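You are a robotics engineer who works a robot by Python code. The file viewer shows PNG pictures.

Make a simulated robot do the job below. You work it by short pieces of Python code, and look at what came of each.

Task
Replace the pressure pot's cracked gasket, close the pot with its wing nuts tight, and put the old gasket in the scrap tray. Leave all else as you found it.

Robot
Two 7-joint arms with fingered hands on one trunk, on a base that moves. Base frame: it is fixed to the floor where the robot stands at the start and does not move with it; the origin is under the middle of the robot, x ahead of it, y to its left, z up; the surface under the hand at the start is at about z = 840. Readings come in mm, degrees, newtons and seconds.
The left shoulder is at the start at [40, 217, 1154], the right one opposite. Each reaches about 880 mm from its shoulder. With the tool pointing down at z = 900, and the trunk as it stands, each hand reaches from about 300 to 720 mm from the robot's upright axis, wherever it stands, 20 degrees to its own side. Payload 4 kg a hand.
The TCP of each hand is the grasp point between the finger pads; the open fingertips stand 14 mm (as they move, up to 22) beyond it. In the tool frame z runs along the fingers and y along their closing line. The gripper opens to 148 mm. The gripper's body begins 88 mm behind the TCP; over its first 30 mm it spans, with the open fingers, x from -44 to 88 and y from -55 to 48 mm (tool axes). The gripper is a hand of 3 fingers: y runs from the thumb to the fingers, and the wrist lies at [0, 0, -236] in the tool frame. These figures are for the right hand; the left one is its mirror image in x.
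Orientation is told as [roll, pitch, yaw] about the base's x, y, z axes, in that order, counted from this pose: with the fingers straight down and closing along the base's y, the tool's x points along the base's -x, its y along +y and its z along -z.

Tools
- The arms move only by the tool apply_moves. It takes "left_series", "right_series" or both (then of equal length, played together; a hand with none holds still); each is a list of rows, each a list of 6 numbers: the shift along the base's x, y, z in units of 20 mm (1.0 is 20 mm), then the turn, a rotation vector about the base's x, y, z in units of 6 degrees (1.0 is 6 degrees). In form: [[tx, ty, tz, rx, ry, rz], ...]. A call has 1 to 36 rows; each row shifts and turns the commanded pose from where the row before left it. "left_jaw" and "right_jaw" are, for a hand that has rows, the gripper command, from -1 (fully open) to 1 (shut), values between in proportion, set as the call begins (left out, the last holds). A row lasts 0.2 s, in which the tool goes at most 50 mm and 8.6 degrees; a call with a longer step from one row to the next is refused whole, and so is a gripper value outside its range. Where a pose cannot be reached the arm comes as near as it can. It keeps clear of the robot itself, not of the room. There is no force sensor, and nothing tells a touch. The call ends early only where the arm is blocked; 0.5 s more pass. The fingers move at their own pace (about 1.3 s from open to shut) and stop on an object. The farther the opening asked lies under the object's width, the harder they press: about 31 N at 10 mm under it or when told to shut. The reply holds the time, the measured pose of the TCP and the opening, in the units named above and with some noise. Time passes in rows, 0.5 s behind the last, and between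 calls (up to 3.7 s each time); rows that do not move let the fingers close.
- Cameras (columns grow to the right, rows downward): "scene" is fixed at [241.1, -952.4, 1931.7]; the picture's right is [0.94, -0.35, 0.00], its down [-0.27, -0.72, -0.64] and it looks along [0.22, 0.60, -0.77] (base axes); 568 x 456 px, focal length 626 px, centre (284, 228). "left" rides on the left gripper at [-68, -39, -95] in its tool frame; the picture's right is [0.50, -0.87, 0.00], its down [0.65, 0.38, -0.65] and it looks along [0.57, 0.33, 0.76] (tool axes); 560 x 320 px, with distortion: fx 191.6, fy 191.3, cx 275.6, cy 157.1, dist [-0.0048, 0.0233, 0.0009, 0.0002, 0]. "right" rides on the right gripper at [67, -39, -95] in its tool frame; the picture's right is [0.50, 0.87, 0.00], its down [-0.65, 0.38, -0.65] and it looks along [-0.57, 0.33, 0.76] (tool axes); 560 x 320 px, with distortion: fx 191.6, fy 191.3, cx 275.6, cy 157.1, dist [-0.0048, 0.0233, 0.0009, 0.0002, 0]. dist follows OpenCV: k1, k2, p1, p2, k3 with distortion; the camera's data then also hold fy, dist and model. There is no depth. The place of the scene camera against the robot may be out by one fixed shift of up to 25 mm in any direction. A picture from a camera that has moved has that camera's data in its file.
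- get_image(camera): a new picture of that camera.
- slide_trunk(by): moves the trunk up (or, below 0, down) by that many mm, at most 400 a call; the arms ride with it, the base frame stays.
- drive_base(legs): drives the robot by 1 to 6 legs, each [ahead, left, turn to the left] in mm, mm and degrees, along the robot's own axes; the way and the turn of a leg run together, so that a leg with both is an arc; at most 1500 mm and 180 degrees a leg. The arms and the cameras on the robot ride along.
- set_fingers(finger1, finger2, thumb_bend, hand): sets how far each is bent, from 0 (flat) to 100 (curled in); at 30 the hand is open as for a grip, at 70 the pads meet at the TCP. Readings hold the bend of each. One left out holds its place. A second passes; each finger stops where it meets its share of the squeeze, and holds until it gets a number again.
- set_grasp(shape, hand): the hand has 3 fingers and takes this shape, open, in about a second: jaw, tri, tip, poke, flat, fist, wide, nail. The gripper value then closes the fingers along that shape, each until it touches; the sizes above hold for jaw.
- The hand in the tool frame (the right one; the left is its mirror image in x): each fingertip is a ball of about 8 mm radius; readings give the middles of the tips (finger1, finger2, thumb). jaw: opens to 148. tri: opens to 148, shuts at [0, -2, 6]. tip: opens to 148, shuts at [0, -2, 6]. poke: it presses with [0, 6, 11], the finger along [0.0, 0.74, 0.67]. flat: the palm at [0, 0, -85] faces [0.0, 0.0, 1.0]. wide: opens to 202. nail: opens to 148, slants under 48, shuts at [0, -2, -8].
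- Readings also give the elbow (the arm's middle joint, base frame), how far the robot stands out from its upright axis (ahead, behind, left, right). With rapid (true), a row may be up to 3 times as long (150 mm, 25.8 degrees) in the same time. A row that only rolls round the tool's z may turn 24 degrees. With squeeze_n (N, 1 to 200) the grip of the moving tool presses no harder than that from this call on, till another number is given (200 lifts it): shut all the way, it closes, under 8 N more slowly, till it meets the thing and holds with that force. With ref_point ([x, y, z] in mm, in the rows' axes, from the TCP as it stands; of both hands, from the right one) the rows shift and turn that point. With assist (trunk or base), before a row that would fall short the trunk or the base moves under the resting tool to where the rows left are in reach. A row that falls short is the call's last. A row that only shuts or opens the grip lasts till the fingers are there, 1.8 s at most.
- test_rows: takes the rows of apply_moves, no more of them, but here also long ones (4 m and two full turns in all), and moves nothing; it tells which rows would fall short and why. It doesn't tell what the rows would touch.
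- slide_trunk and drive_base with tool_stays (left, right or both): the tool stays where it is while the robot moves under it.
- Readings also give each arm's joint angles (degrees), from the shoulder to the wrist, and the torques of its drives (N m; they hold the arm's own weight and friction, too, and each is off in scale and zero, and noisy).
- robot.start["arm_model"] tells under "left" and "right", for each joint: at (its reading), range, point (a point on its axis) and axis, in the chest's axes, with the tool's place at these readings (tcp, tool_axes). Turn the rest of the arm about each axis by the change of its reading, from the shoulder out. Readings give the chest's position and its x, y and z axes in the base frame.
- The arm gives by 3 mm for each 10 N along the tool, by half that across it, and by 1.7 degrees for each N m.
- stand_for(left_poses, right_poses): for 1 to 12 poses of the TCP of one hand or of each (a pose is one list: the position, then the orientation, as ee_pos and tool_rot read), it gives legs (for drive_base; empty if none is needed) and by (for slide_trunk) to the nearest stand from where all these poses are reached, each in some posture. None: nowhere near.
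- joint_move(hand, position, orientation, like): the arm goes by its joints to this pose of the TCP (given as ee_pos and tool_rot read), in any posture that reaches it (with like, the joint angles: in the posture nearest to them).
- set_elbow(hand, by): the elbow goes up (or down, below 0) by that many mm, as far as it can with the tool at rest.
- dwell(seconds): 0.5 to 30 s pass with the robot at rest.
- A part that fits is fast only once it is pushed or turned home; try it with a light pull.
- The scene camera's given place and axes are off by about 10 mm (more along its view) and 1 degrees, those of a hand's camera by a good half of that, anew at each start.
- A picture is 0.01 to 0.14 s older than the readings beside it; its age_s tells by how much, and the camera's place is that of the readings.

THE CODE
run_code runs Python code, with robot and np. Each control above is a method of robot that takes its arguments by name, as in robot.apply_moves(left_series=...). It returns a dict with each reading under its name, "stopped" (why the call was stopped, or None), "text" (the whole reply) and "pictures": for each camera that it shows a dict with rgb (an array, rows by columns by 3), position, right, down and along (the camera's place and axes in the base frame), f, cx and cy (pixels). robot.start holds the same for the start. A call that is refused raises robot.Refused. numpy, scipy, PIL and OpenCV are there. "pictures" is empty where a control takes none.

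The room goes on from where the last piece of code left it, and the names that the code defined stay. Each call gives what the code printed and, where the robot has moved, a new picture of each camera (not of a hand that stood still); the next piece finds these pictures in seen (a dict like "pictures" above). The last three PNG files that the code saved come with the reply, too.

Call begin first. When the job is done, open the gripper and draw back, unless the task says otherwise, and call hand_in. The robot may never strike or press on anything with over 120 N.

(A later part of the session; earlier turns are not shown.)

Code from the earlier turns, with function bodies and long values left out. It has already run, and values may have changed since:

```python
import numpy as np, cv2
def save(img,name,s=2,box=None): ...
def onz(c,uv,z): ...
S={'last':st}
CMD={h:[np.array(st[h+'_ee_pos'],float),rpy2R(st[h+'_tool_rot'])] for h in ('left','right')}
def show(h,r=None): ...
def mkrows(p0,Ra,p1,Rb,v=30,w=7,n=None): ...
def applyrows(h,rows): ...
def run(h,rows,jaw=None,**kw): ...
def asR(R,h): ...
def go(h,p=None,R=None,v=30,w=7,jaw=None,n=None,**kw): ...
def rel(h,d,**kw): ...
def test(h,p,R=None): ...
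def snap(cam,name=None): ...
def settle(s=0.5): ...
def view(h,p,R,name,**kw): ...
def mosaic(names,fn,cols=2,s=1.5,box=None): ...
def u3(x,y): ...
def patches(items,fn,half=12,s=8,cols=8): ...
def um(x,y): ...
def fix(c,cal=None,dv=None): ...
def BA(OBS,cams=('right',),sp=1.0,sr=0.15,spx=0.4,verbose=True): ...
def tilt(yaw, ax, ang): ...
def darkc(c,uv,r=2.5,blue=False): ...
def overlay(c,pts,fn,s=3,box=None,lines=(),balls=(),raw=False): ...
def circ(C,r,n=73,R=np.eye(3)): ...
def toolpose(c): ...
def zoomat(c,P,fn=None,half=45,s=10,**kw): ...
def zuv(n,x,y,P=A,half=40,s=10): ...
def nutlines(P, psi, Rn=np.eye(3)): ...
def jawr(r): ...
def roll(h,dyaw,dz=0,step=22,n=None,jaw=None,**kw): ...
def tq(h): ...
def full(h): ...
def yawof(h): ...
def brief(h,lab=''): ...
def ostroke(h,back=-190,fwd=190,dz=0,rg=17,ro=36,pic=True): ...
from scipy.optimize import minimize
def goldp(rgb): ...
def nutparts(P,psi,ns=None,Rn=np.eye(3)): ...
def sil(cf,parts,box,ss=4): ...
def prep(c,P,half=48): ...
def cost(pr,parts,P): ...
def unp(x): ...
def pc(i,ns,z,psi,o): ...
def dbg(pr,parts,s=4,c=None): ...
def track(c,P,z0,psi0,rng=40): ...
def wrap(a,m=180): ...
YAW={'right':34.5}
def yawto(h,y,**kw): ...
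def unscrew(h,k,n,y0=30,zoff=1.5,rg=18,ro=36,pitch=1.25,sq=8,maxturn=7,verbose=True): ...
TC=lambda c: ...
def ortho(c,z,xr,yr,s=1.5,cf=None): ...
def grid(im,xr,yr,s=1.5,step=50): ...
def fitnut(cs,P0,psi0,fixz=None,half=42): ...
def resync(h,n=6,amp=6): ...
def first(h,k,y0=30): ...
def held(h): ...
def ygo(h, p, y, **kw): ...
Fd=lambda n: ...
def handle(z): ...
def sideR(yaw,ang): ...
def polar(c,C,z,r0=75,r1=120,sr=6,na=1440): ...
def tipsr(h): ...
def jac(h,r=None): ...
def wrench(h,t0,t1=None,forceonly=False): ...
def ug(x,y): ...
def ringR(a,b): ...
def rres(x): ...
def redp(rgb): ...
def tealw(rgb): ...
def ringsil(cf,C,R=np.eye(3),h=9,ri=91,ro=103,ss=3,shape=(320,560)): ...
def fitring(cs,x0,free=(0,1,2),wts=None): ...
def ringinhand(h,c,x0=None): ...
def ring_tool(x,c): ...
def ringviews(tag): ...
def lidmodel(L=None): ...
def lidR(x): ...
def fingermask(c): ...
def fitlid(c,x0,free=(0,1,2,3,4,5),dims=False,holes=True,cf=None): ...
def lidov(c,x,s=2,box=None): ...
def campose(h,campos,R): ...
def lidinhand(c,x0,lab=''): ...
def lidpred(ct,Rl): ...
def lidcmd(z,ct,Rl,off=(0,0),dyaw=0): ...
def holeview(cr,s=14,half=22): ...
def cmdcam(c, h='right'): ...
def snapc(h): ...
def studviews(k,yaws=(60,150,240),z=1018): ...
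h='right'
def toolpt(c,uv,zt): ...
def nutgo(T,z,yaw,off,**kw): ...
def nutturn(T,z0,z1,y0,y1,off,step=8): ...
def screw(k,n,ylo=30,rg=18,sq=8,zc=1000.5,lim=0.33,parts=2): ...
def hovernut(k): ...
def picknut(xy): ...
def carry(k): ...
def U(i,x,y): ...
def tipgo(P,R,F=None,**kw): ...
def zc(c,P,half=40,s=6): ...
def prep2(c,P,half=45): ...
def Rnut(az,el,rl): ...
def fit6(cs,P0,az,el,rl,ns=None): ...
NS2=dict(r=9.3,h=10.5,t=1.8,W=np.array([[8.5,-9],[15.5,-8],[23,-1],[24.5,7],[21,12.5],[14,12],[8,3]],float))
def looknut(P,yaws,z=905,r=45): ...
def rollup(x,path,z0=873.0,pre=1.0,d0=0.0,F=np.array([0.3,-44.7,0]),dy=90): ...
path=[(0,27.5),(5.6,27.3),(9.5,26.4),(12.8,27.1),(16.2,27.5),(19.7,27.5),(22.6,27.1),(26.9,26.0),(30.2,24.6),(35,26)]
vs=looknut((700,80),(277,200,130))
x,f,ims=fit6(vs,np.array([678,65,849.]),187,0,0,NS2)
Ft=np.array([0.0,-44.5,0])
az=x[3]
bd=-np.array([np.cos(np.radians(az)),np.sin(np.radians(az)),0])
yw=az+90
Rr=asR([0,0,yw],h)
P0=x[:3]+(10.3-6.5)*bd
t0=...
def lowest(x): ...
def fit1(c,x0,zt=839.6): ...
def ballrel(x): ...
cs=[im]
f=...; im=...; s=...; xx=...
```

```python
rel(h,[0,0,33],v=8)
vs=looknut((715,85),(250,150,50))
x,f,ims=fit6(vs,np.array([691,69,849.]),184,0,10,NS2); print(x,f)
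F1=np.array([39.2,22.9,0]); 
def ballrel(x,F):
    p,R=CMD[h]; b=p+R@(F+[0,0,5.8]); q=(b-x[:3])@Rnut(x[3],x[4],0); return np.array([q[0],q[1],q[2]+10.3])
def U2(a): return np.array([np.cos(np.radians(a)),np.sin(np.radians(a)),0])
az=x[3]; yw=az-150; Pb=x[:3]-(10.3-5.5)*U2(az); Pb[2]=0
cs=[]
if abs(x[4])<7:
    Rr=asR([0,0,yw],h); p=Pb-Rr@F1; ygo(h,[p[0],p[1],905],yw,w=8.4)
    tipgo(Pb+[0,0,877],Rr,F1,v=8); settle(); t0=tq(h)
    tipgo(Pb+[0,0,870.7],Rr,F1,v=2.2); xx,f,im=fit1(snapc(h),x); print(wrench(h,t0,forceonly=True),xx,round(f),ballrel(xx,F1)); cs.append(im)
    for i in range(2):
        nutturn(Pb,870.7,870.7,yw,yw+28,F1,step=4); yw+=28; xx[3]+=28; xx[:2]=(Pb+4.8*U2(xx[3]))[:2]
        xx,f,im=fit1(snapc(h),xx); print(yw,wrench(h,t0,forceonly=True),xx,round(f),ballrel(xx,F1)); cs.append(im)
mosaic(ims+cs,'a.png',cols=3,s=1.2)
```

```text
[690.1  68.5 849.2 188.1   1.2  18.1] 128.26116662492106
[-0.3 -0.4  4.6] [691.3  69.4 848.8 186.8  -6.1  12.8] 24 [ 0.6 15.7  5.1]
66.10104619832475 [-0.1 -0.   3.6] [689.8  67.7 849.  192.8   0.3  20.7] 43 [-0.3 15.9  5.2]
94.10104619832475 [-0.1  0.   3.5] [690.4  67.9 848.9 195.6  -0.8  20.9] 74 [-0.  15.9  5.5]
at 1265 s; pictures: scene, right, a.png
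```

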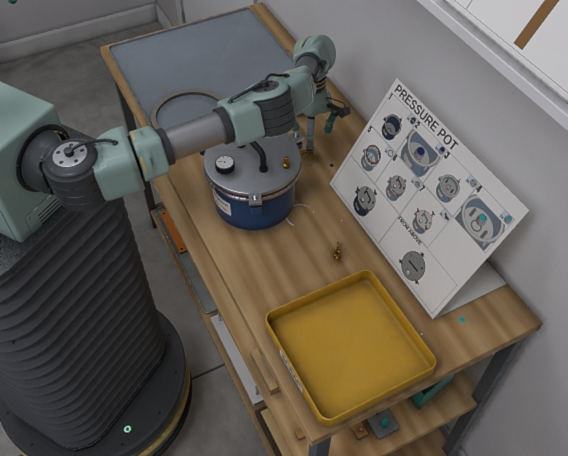

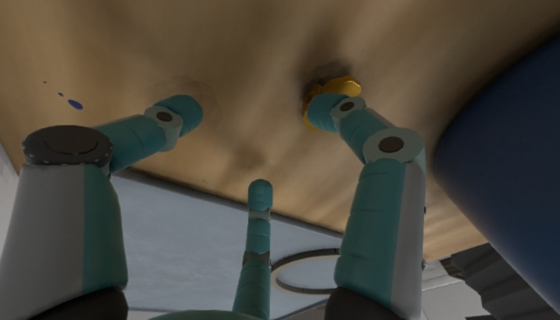

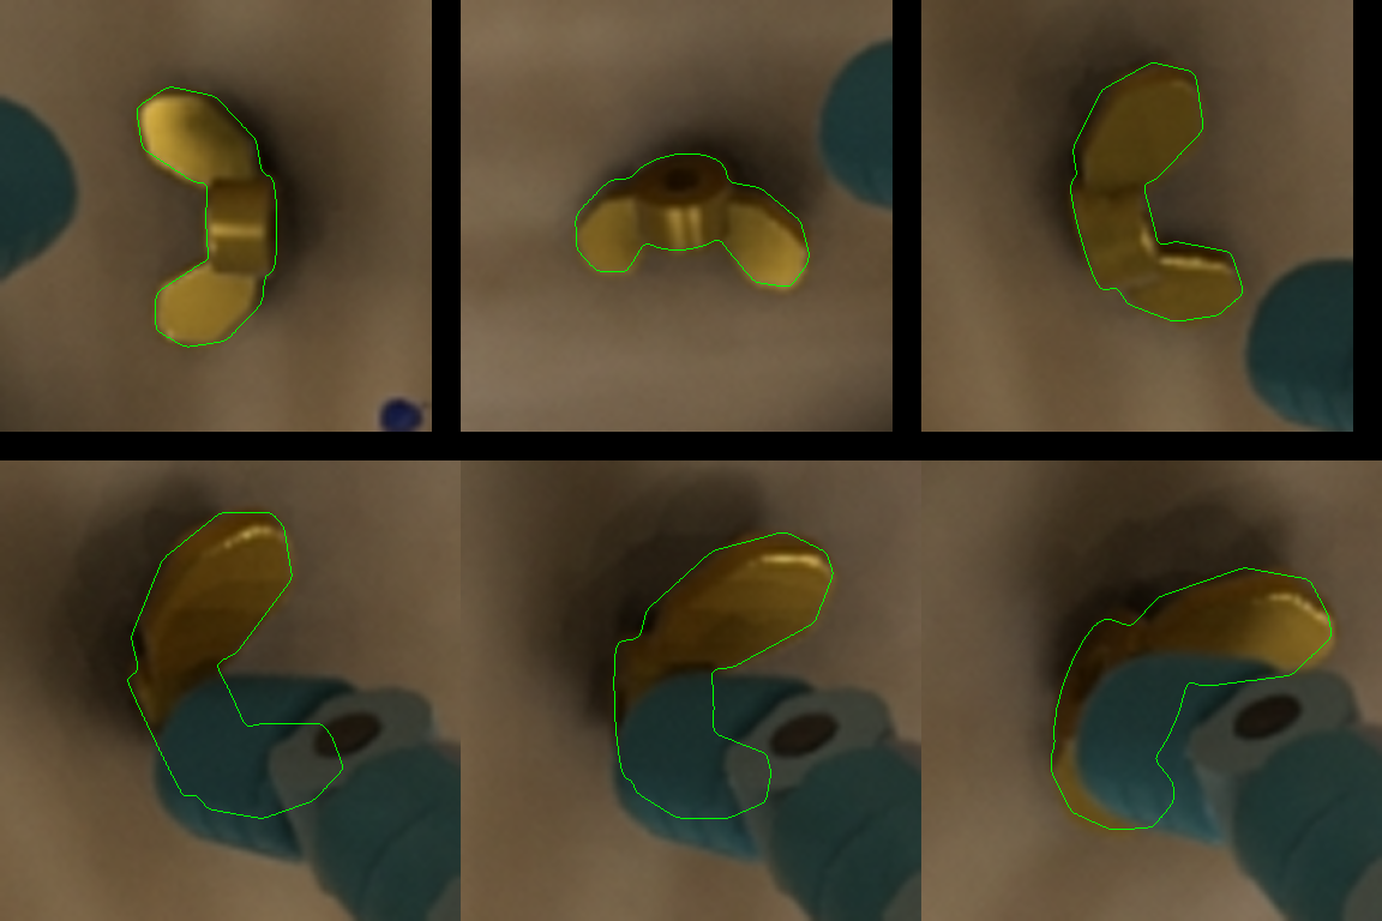

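```python
rel(h,[0,0,33],v=8)
vs=looknut((705,90),(100,190,275),r=34)
x,f,ims=fit6(vs,xx[:3],xx[3],0,18,NS2); print(x,f)
az=x[3]; Cc=x[:3]-4.3*U2(az); yw=min(az+90,286)
ygo(h,[Cc[0],Cc[1],885],yw,jaw=jawr(32)); t0=tq(h); go(h,[Cc[0],Cc[1],856],v=6); brief(h,str(wrench(h,t0,forceonly=True))); c1=snapc(h)
go(h,jaw=1,n=1,squeeze_n=2); go(h,n=2); brief(h,'grip'); c2=snapc(h)
mosaic([c1['rgb'],c2['rgb']],'a.png',cols=2,s=6,box=(200,85,320,200))
```

```text
[689.3  68.3 848.1 188.7   1.2  17.3] 189.14414746852356
[-0.4 -0.3  0.7] t 1277.0 d [0.6 0.8 1.7] z 856.0 yaw -81.3 w 48.3 tips [ 27.7  16.1   5.8 -26.6  16.3   5.9   0.  -32.1   6. ] q7 -152.3 tq [15.72, -2.1, 5.93, -1.37, 0.22, 0.1, 0.16]
grip t 1279.5 d [0.3 1.  1.5] z 856.0 yaw -81.3 w 13.1 tips [ 12.8   8.2   6.  -14.3   9.1   6.5  -0.3 -11.4   5.9] q7 -152.2 tq [16.33, -1.66, 5.94, -1.75, 0.27, 0.21, 0.13]
at 1280 s; pictures: scene, right, a.png
```

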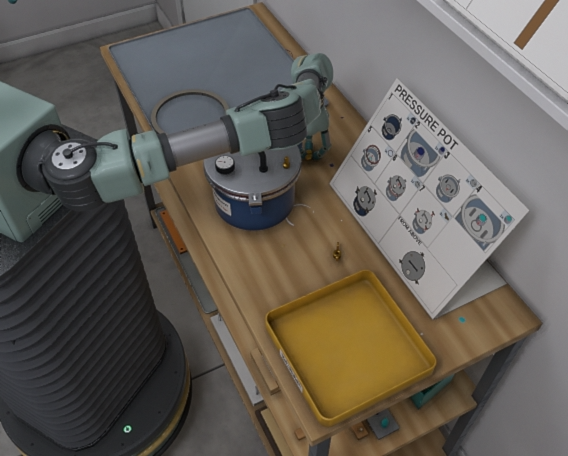

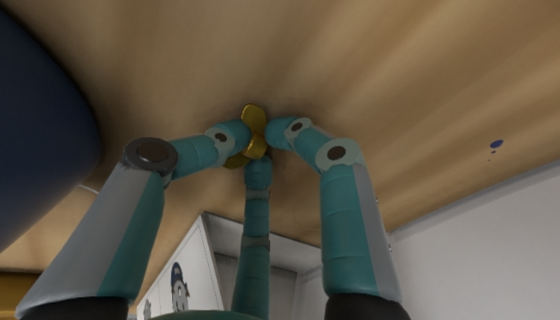

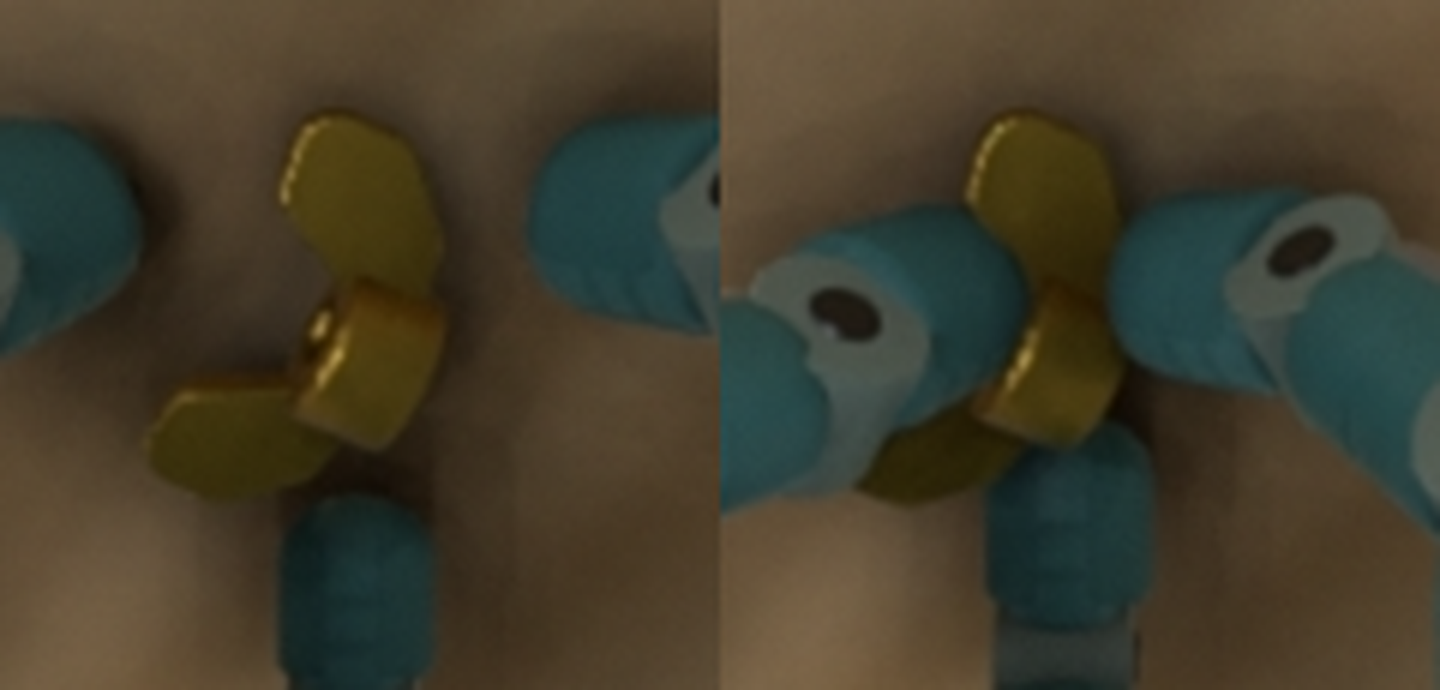

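```python
cs=[]
go(h,[650,160,856],v=8); brief(h); cs.append(snapc(h))
for y in (188,97,6.5):
    yawto(h,y,step=10); brief(h); cs.append(snapc(h))
mosaic([c['rgb'] for c in cs],'a.png',cols=4,s=3,box=(200,85,320,200))
xr=(560,740); yr=(100,280)
im=grid(ortho(cs[-1],841,xr,yr,4,cf=cmdcam(cs[-1])),xr,yr,4,step=20); save(im,'b.png',1)
```

```text
t 1282.6 d [-1.4  1.  -0.4] z 856.0 yaw -81.3 w 13.4 tips [ 12.1   6.5   6.2 -14.4   7.8   5.3  -0.2 -12.8   6.6] q7 -142.4 tq [17.06, -1.87, 6.1, -1.68, 0.3, 0.14, 0.16]
 t 1285.2 d [-1.1 -0.1  0.4] z 856.0 yaw -172.0 w 13.3 tips [ 12.5   6.6   5.9 -14.8   7.8   6.1  -0.2 -12.8   6.6] q7 -52.2 tq [17.14, -0.24, 5.46, -1.21, 0.18, 0.32, 0.17]
 t 1287.8 d [-2.   1.8 -1.3] z 856.0 yaw 97.0 w 14.0 tips [ 12.5   6.6   5.9 -15.5   7.8   5.5  -0.2 -12.8   6.6] q7 38.1 tq [16.81, 0.08, 6.22, -0.98, 0.19, 0.17, 0.17]
 t 1290.4 d [ 0.9  0.6 -0.6] z 856.0 yaw 6.5 w 14.0 tips [ 12.5   6.6   5.9 -15.5   7.8   5.5  -0.2 -12.8   6.6] q7 125.8 tq [16.74, 0.1, 6.31, -0.4, 0.19, 0.26, 0.17]
at 1290 s; pictures: scene, right, a.png, b.png
```

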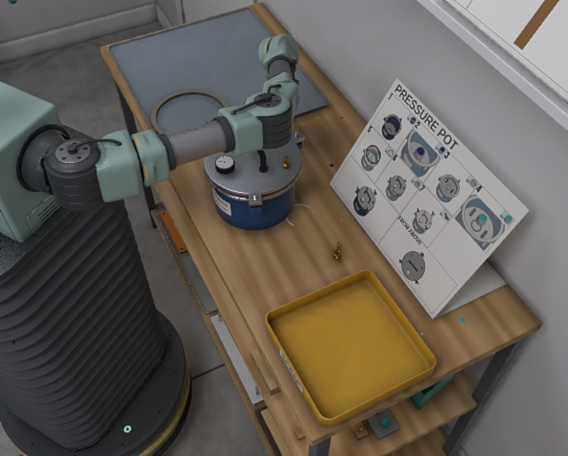

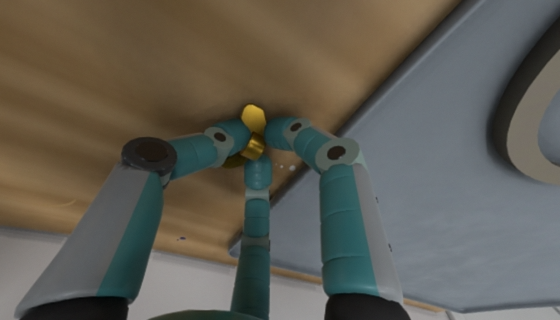

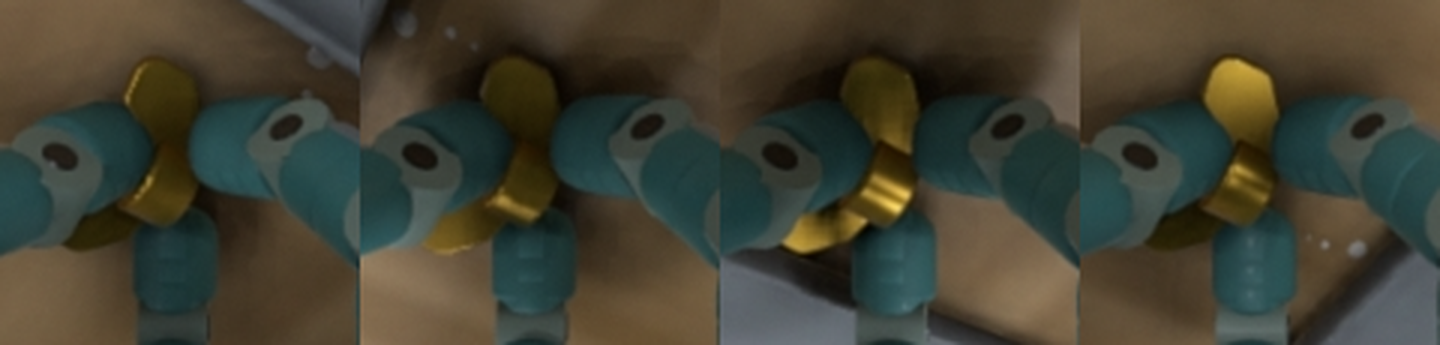

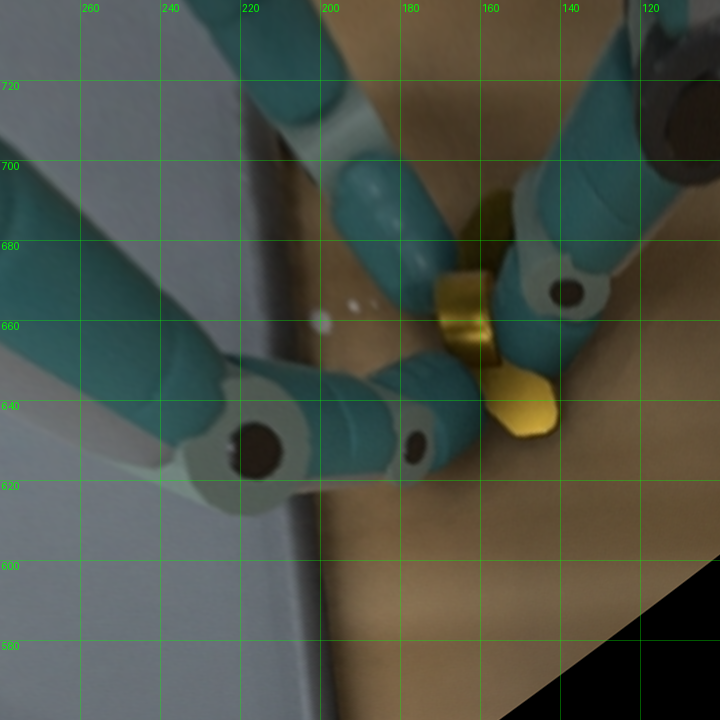

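```python
nb=U2(96.3)
go(h,np.array([650,160,856])+31*nb,v=6); brief(h)
go(h,jaw=jawr(17.5),n=1); go(h,[*CMD[h][0][:2],860],n=1); go(h,jaw=jawr(36),n=1); go(h,n=1); brief(h)
C0=CMD[h][0].copy()
c1=snapc(h); x0=np.r_[C0[:2]-4.3*nb[:2],849,276,0,18]
xx,f,im=fit1(c1,x0); Ft=np.array([0,-36.,0]); print(xx,f,ballrel(xx,Ft))
save(im,'b.png',1.5)
xr=(590,710); yr=(140,260)
save(grid(ortho(c1,841,xr,yr,6,cf=cmdcam(c1)),xr,yr,6,step=10),'a.png',1)
```

```text
t 1292.1 d [-0.9 -1.5  0.2] z 856.0 yaw 6.5 w 13.9 tips [ 12.7   6.8   5.1 -15.3   7.4   5.4  -0.2 -13.8   5.8] q7 125.2 tq [17.94, -2.51, 6.58, 0.06, 0.55, -0.22, 0.15]
 t 1296.3 d [-1.7  0.6  0. ] z 860.0 yaw 6.5 w 55.1 tips [ 30.9  17.5   5.6 -31.8  18.1   6.2   0.9 -35.8   6.1] q7 125.2 tq [17.99, 0.44, 5.98, -0.52, 0.23, 0.19, 0.12]
[650.4 181.4 848.4 271.5  -0.2  11.9] 74.08411779224394 [-0.4  5.9 36.6]
at 1296 s; pictures: scene, right, b.png, a.png
```

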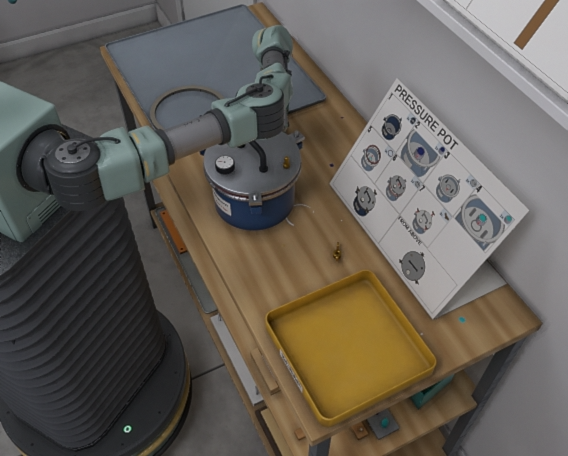

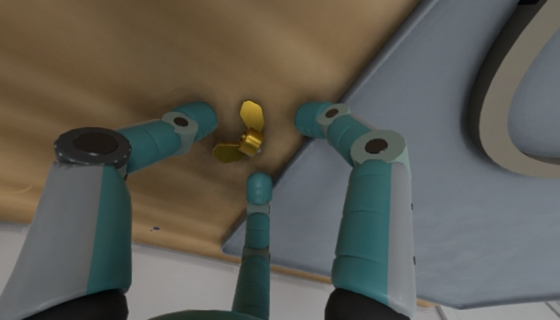

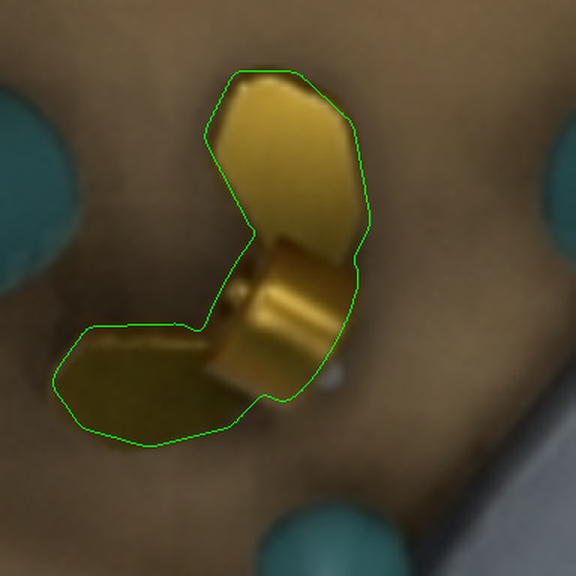

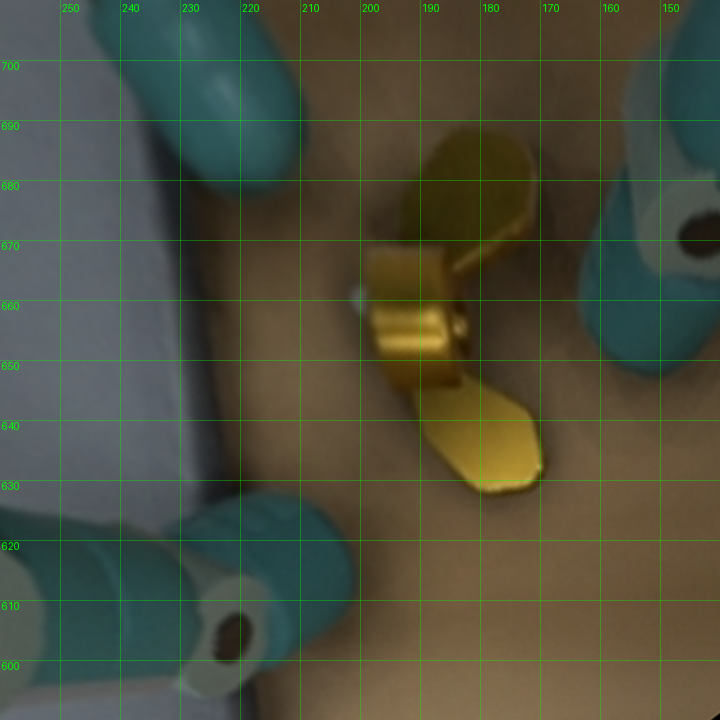

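```python
nb=U2(97.0); Ft3=np.array([0.3,-36,6.0])
Rt=tilt(7,U2(7),10); print(Rt@np.array([0,0,-236]), Rt@Ft3, Rt@np.array([31,18,6.]))
def tip(P,**kw): return tipgo(P,Rt,Ft3,**kw)
Pt=np.r_[xx[:2]-20*nb[:2],857]; tip(Pt,v=3,w=3); YAW[h]=7
Pt[2]=850.5; tip(Pt,v=3); settle(); t0=tq(h); cs=[]
def look(xx,adv=0):
    xx=xx.copy(); xx[:3]+=adv*nb; c=snapc(h); xx,f,im=fit1(c,xx); p,R=CMD[h]; b=p+R@Ft3; q=(b-xx[:3])@Rnut(xx[3],xx[4],0)
    print(np.round(b,1),wrench(h,t0,forceonly=True),xx,round(f),q); cs.append(im); return xx,c
for d,adv in ((14,2),(12,12),(10,10)):
    Pt+=d*nb; tip(Pt,v=3); xx,c=look(xx,adv)
mosaic(cs,'b.png',cols=3,s=1.2)
xr=(590,710); yr=(170,290)
save(grid(ortho(c,840,xr,yr,6,cf=cmdcam(c)),xr,yr,6,step=10),'a.png',1)
```

```text
[  5.  -40.7 232.4] [  3.9 -34.2 -12.2] [-33.1  14.9  -2.8]
[651.2 175.5 850.5] [ 0.1 -2.6  4. ] [649.2 182.5 849.1 275.7   4.2   9.1] 81 [1.3 0.9 7.3]
[649.7 187.4 850.5] [-0.1 -0.1 -1. ] [648.5 193.4 849.3 282.8   7.   11.7] 78 [-0.2  0.4  6.2]
[648.5 197.3 850.5] [-0.1 -1.   0.3] [646.9 203.3 849.4 286.7   7.2  11.7] 90 [-0.2  0.3  6.3]
at 1303 s; pictures: scene, right, b.png, a.png
```

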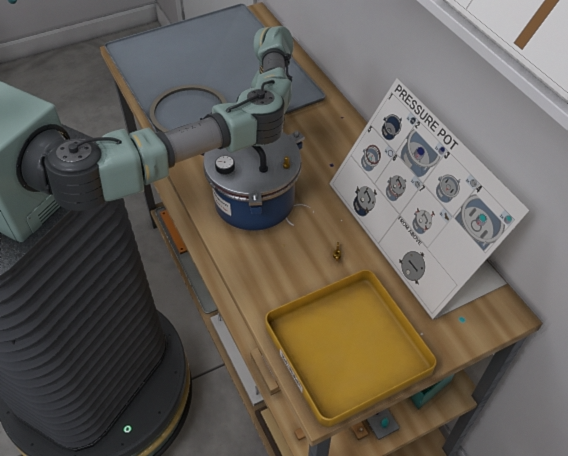

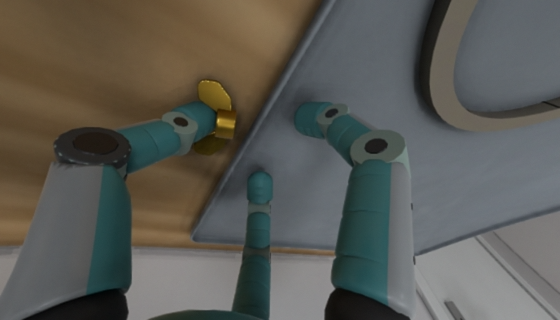

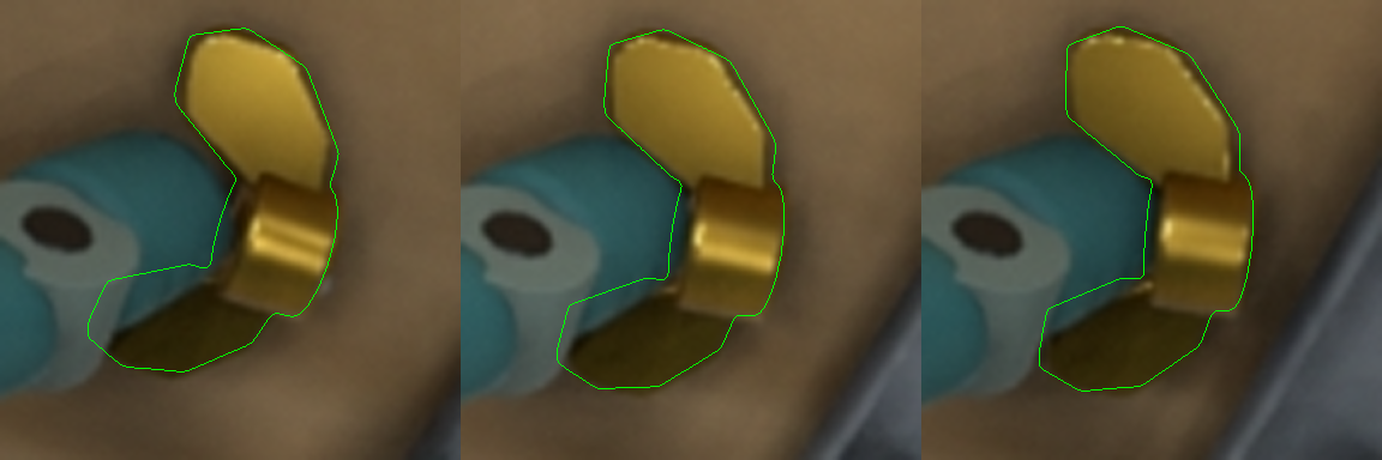

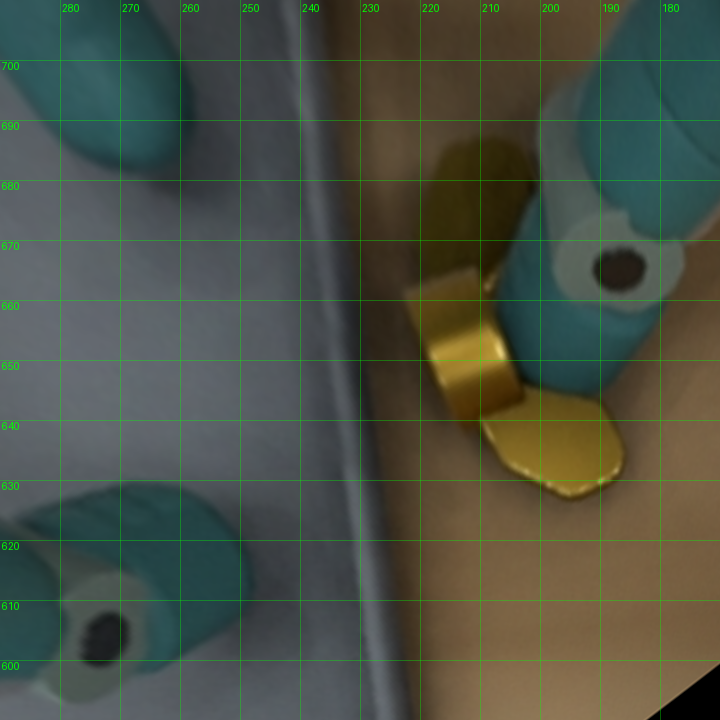

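```python
cs=[]
Pt+=13.5*nb; tip(Pt,v=3); xx,c=look(xx,13)
Pt-=4*nb; tip(Pt,v=3); Pt[2]=857.5; tip(Pt,v=3); xx,c=look(xx,0)
S0=Pt+2.5*nb
for s,z in ((0,857.8),(3.3,860),(6.6,861.4),(9.7,862),(12.6,862)):
    Pt=S0+s*nb; Pt[2]=z; tip(Pt,v=2.5); xx,c=look(xx,2 if s else 0)
mosaic(cs,'a.png',cols=4,s=1)
```

```text
[646.9 210.7 850.5] [-0.2 -2.1 -0.6] [645.4 213.9 848.8 291.8   2.2  11.7] 99 [0.2 1.5 3.6]
[647.3 206.7 857.5] [ 0.1  0.5 -1.6] [646.  213.6 850.7 294.5  11.1  18.8] 111 [-1.6  5.4  8. ]
[647.  209.2 857.8] [ 0.2 -1.  -1.3] [644.4 213.8 852.6 290.2  32.7  10.7] 111 [0.9 1.5 7.2]
[646.6 212.5 860. ] [-0.5 -3.1  0.1] [645.5 214.3 853.1 288.4  41.6  16.5] 57 [0.5 3.8 6.1]
[646.2 215.7 861.4] [-0.5 -2.8 -0. ] [646.4 219.7 853.7 278.3  50.7  20.3] 30 [-0.8  1.9  8.4]
[645.9 218.8 862. ] [-0.2 -3.3  0.8] [646.1 220.9 853.6 277.4  52.7  20.9] 29 [-0.5  3.5  7.9]
[645.5 221.7 862. ] [ 0.4 -3.6  0.4] [646.4 223.9 853.5 277.1  52.7  21.6] 27 [-1.2  3.5  8. ]
at 1311 s; pictures: scene, right, a.png
```

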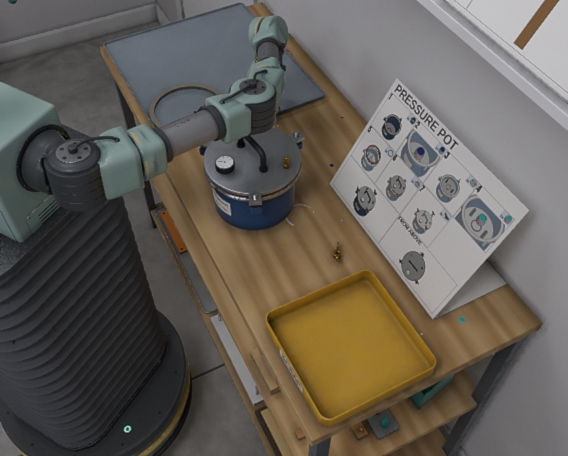

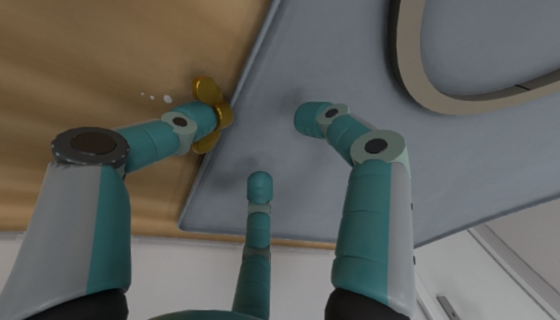

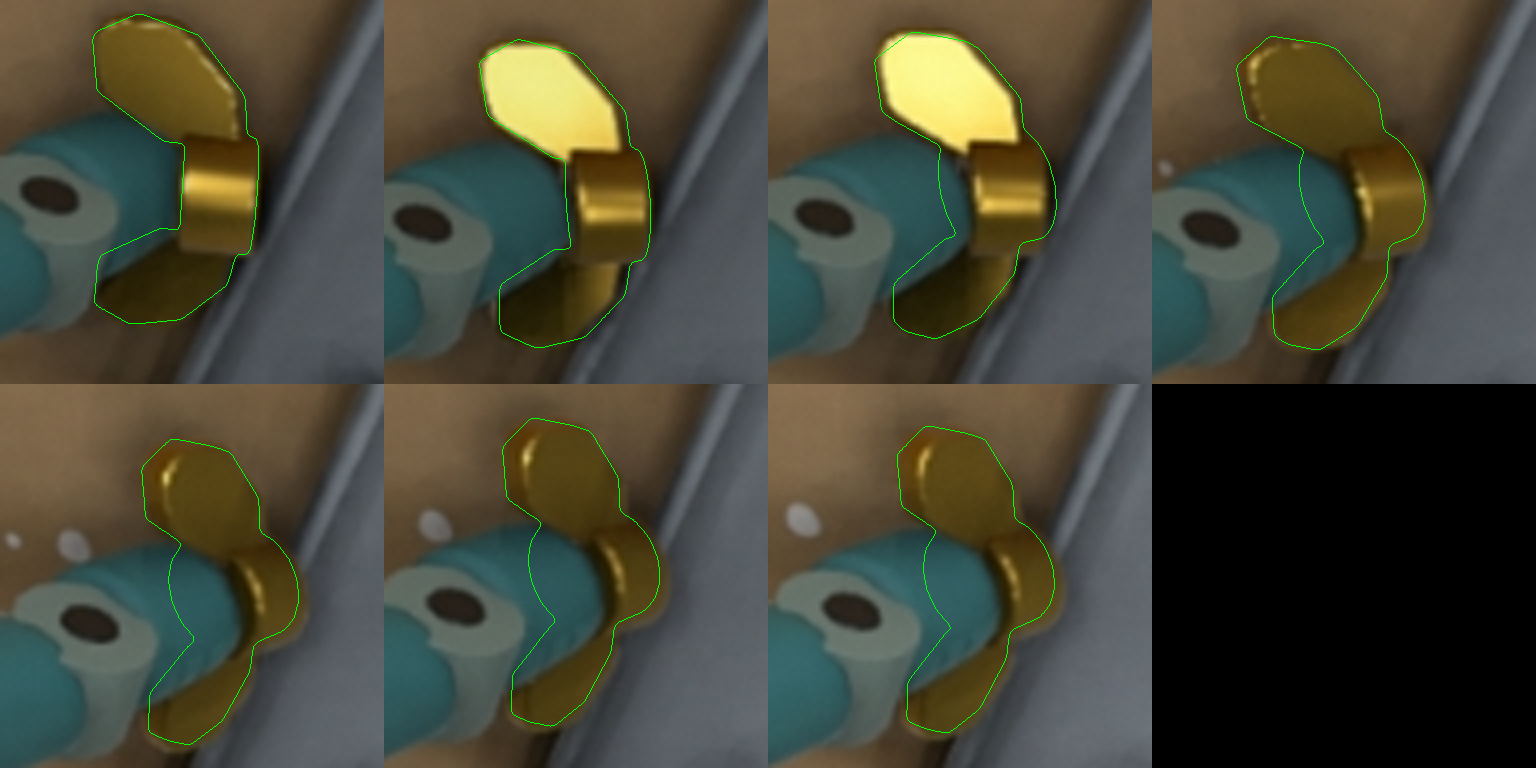

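```python
cs=[]
ax=-nb*np.cos(np.radians(52))+[0,0,np.sin(np.radians(52))]
for d in (1.5,2):
    Pt=Pt+d*ax; tip(Pt,v=1.5); xx,c=look(xx,0)
mosaic(cs,'a.png',cols=2,s=1.6)
```

```text
[645.6 220.8 863.2] [-0.1 -3.  -0.3] [647.1 224.  853.8 276.5  52.4  22.6] 23 [-1.8  3.4  9.3]
[645.8 219.6 864.8] [-0.1 -1.  -0.5] [647.9 224.5 853.9 276.   53.9  23.5] 27 [-2.6  2.6 11.6]
at 1313 s; pictures: scene, a.png
```

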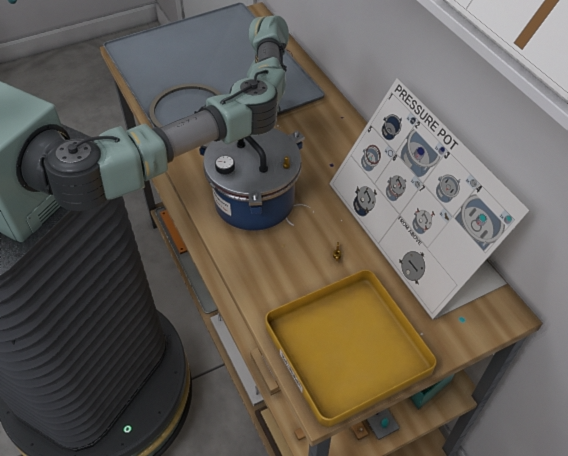

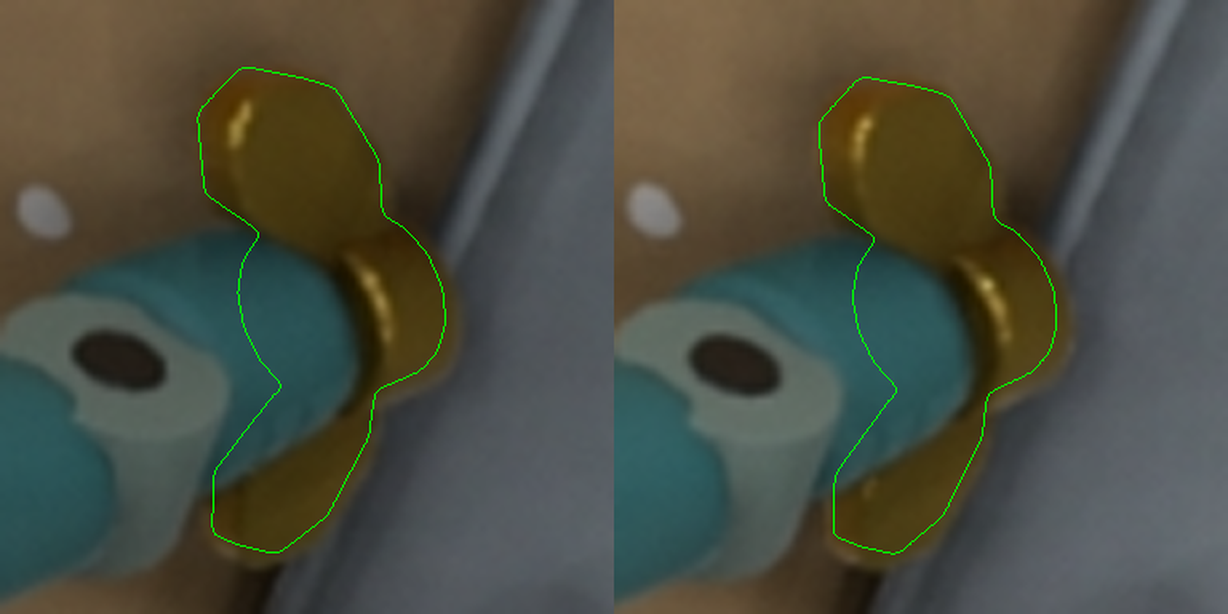

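```python
cs=[]
for d in (2.5,3):
    Pt=Pt+d*ax; tip(Pt,v=1.5); settle(); xx,c=look(xx,0)
mosaic(cs,'a.png',cols=2,s=1.6)
```

```text
[646.  218.  866.7] [-0.1  0.  -1. ] [651.3 219.6 853.3 280.   46.7  32.4] 36 [-5.5  8.8 10.2]
[646.2 216.2 869.1] [-0.1  0.1 -1.2] [650.4 216.5 850.2 281.3  88.9  33.7] 115 [-4.2  0.9 18.9]
at 1316 s; pictures: scene, right, a.png
```

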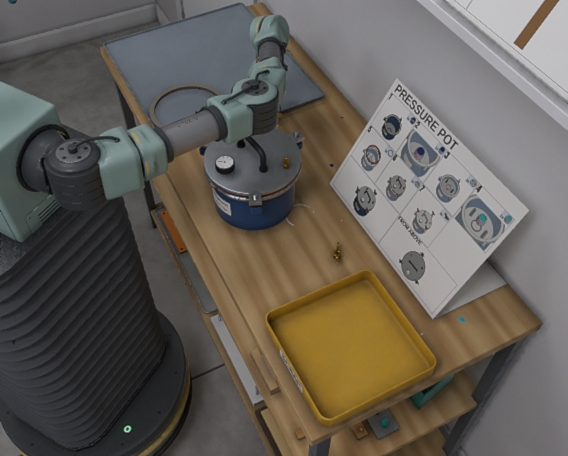

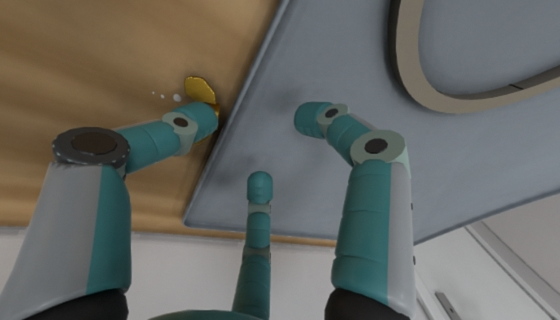

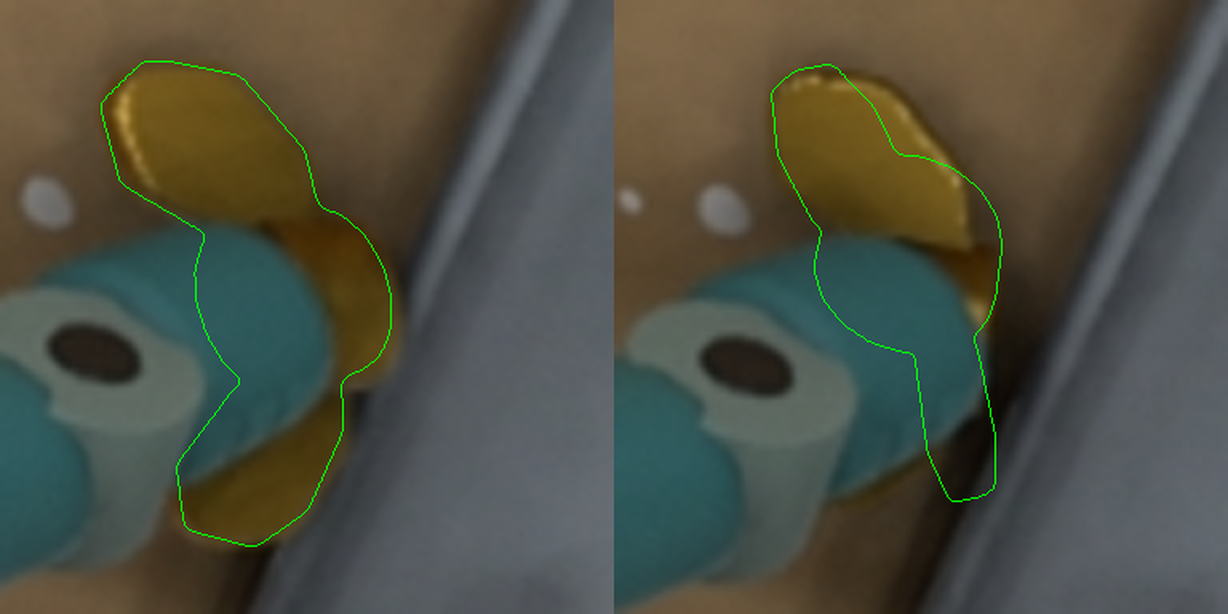

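```python
Pt[2]=890; tip(Pt,v=8)
go(h,[645,200,910],[0,0,7],v=10); YAW[h]=7
vs=looknut((645,205),(7,100,190),r=40)
x,f,ims=fit6(vs,np.array([646,213,849.]),280,0,15,NS2); print(x,f); mosaic(ims,'b.png',cols=3,s=1.3); brief(h)
c=vs[0]; xr=(560,740); yr=(140,320)
save(grid(ortho(c,840,xr,yr,4,cf=cmdcam(c)),xr,yr,4,step=20),'a.png',1)
```

```text
[656.3 216.6 849.2 291.2  -1.6  18.9] 202.70137546116325
 t 1327.2 d [-1.6  1.5 -0.2] z 905.0 yaw -170.0 w 64.2 tips [ 33.7  19.8   5.7 -34.7  20.3   5.2  -0.5 -40.    6. ] q7 -57.4 tq [18.32, -1.44, 5.82, -1.71, 0.24, 0.15, 0.15]
at 1327 s; pictures: scene, right, b.png, a.png
```

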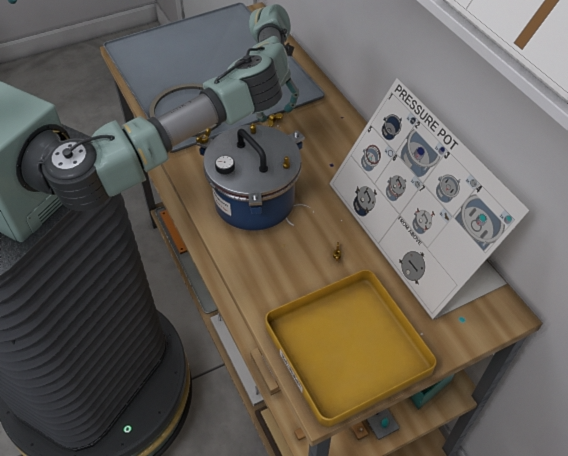

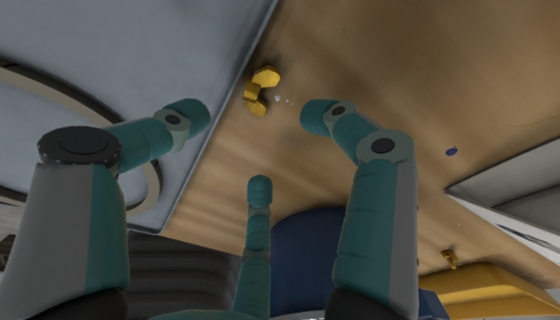

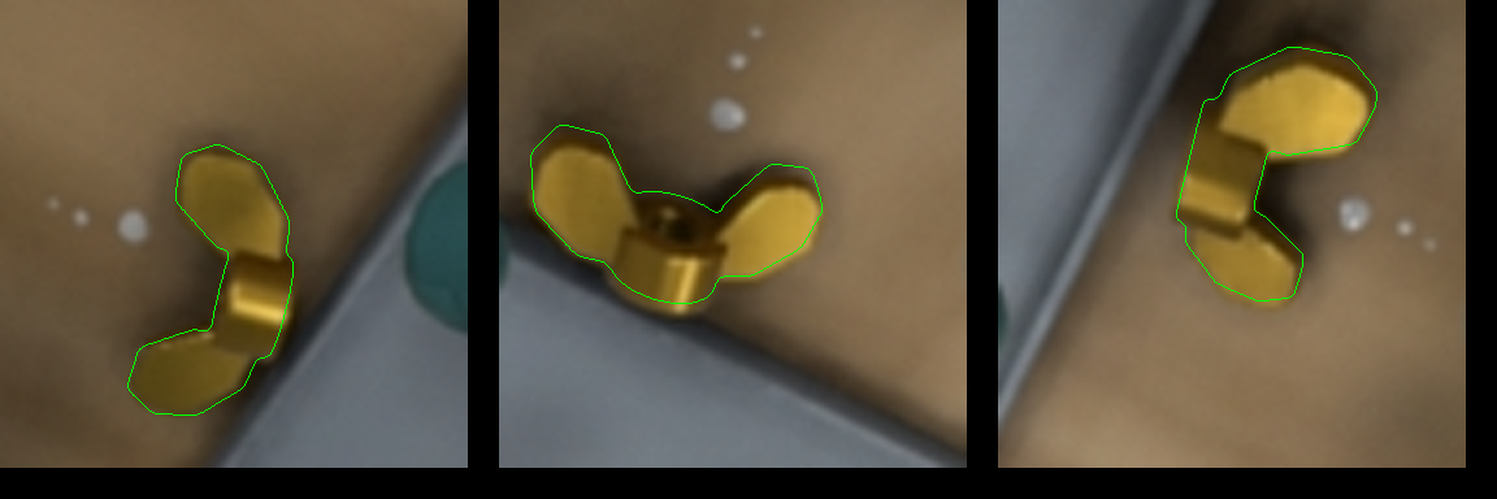

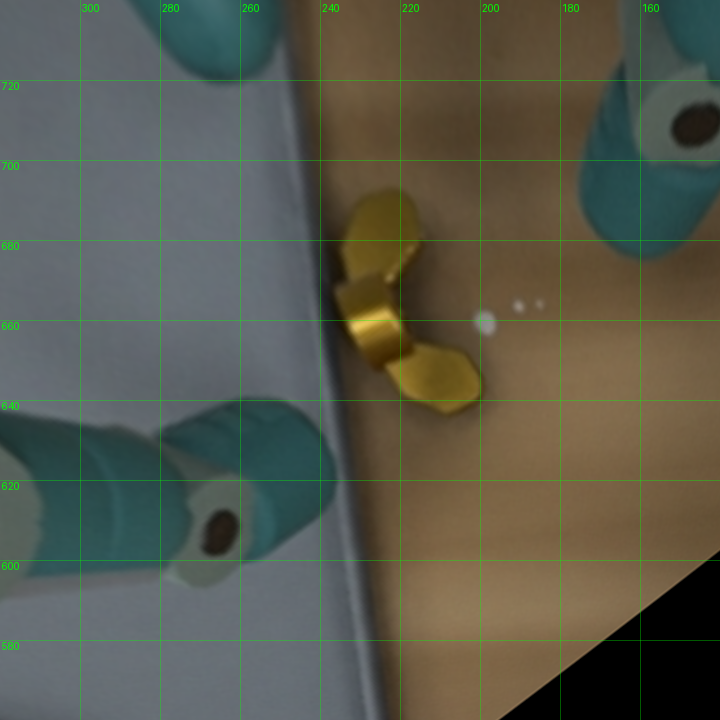

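```python
Ft=np.array([0,-40.,0]); yw=200; Rr=asR([0,0,yw],h)
Pb=x[:3]-5.5*U2(x[3]); Pb[2]=0
p=Pb-Rr@Ft; ygo(h,[p[0],p[1],900],yw); tipgo(Pb+[0,0,877],Rr,Ft,v=8); t0=tq(h); tipgo(Pb+[0,0,870.7],Rr,Ft,v=2.2); print(wrench(h,t0,forceonly=True))
Pb+=66*U2(280); tipgo(Pb+[0,0,870.7],Rr,Ft,v=5); print(wrench(h,t0,forceonly=True))
rel(h,[0,0,33],v=8)
vs=looknut((668,150),(200,110,20),r=40)
x,f,ims=fit6(vs,x[:3]+66*U2(280),x[3],0,15,NS2); print(x,f); mosaic(ims,'b.png',cols=3,s=1.3); brief(h)
```

```text
[-0.2  0.8  3.3]
[0.5 0.3 1.1]
[  44236.4  178968.9 -581682.5 -520217.6 -393086.9  -86644.9] 609.2926012154401
 t 1343.0 d [-0.7  1.1 -1.3] z 905.0 yaw 20.0 w 64.1 tips [ 33.7  19.8   5.7 -34.7  20.3   5.2  -0.5 -40.    6. ] q7 106.5 tq [17.64, -1.0, 6.17, -0.8, 0.23, 0.17, 0.09]
at 1343 s; pictures: scene, right, b.png
```

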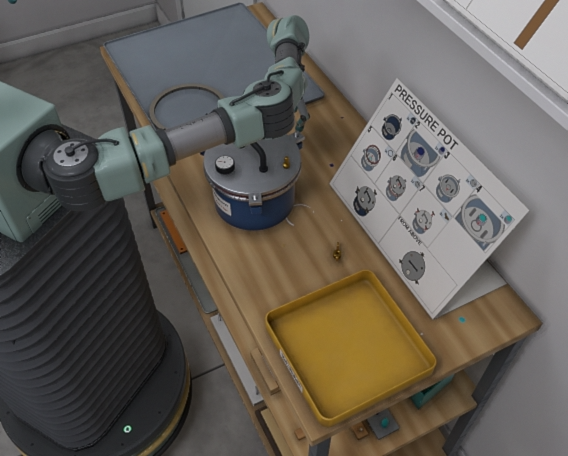

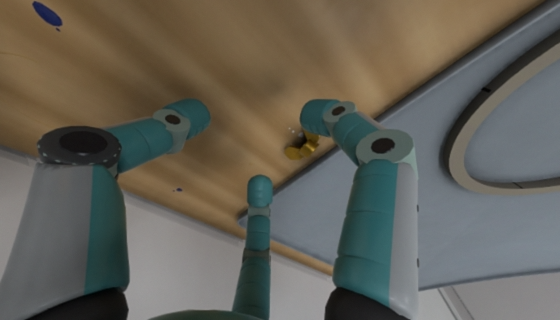

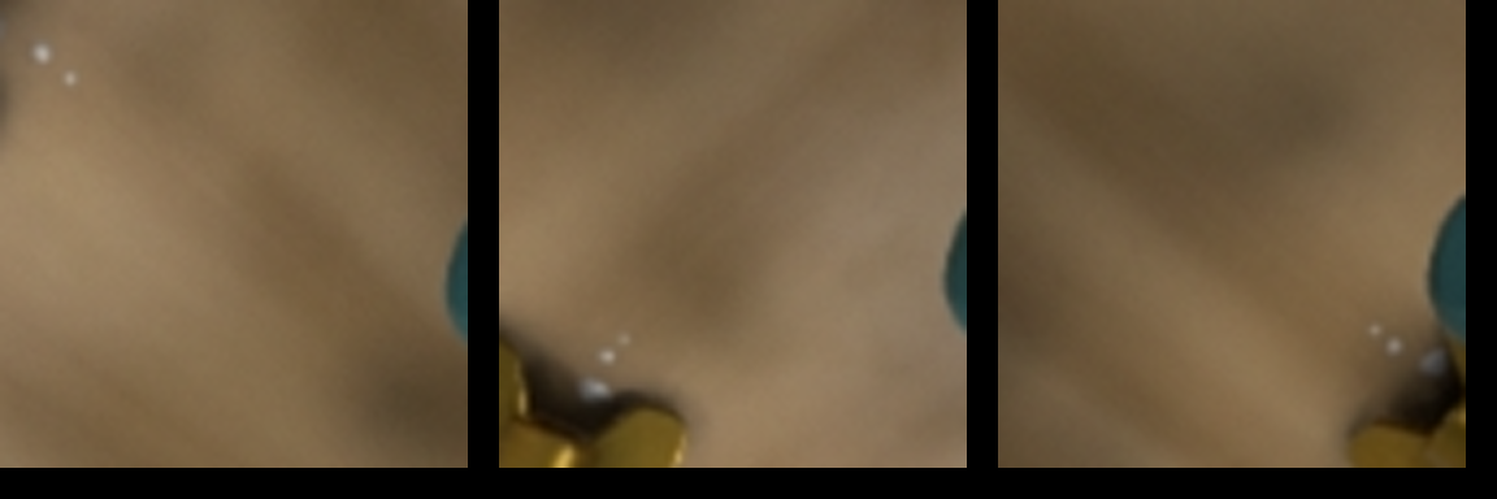

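```python
vs=looknut((655,195),(20,110,200),r=40)
g=onz(cmdcam(vs[0]),(0,0),849)
x,f,ims=fit6(vs,np.array([659,207,849.]),285,0,15,NS2); print(x,f); mosaic(ims,'b.png',cols=3,s=1.3); brief(h)
```

```text
[660.6 205.5 846.7 291.5  12.7  -1.5] 428.21962388717213
 t 1351.1 d [-1.5  1.8 -0.1] z 905.0 yaw -160.0 w 64.2 tips [ 33.7  19.8   5.7 -34.7  20.3   5.2  -0.5 -40.    6. ] q7 -69.3 tq [18.27, -1.4, 5.74, -1.66, 0.24, 0.14, 0.16]
at 1351 s; pictures: scene, right, b.png
```

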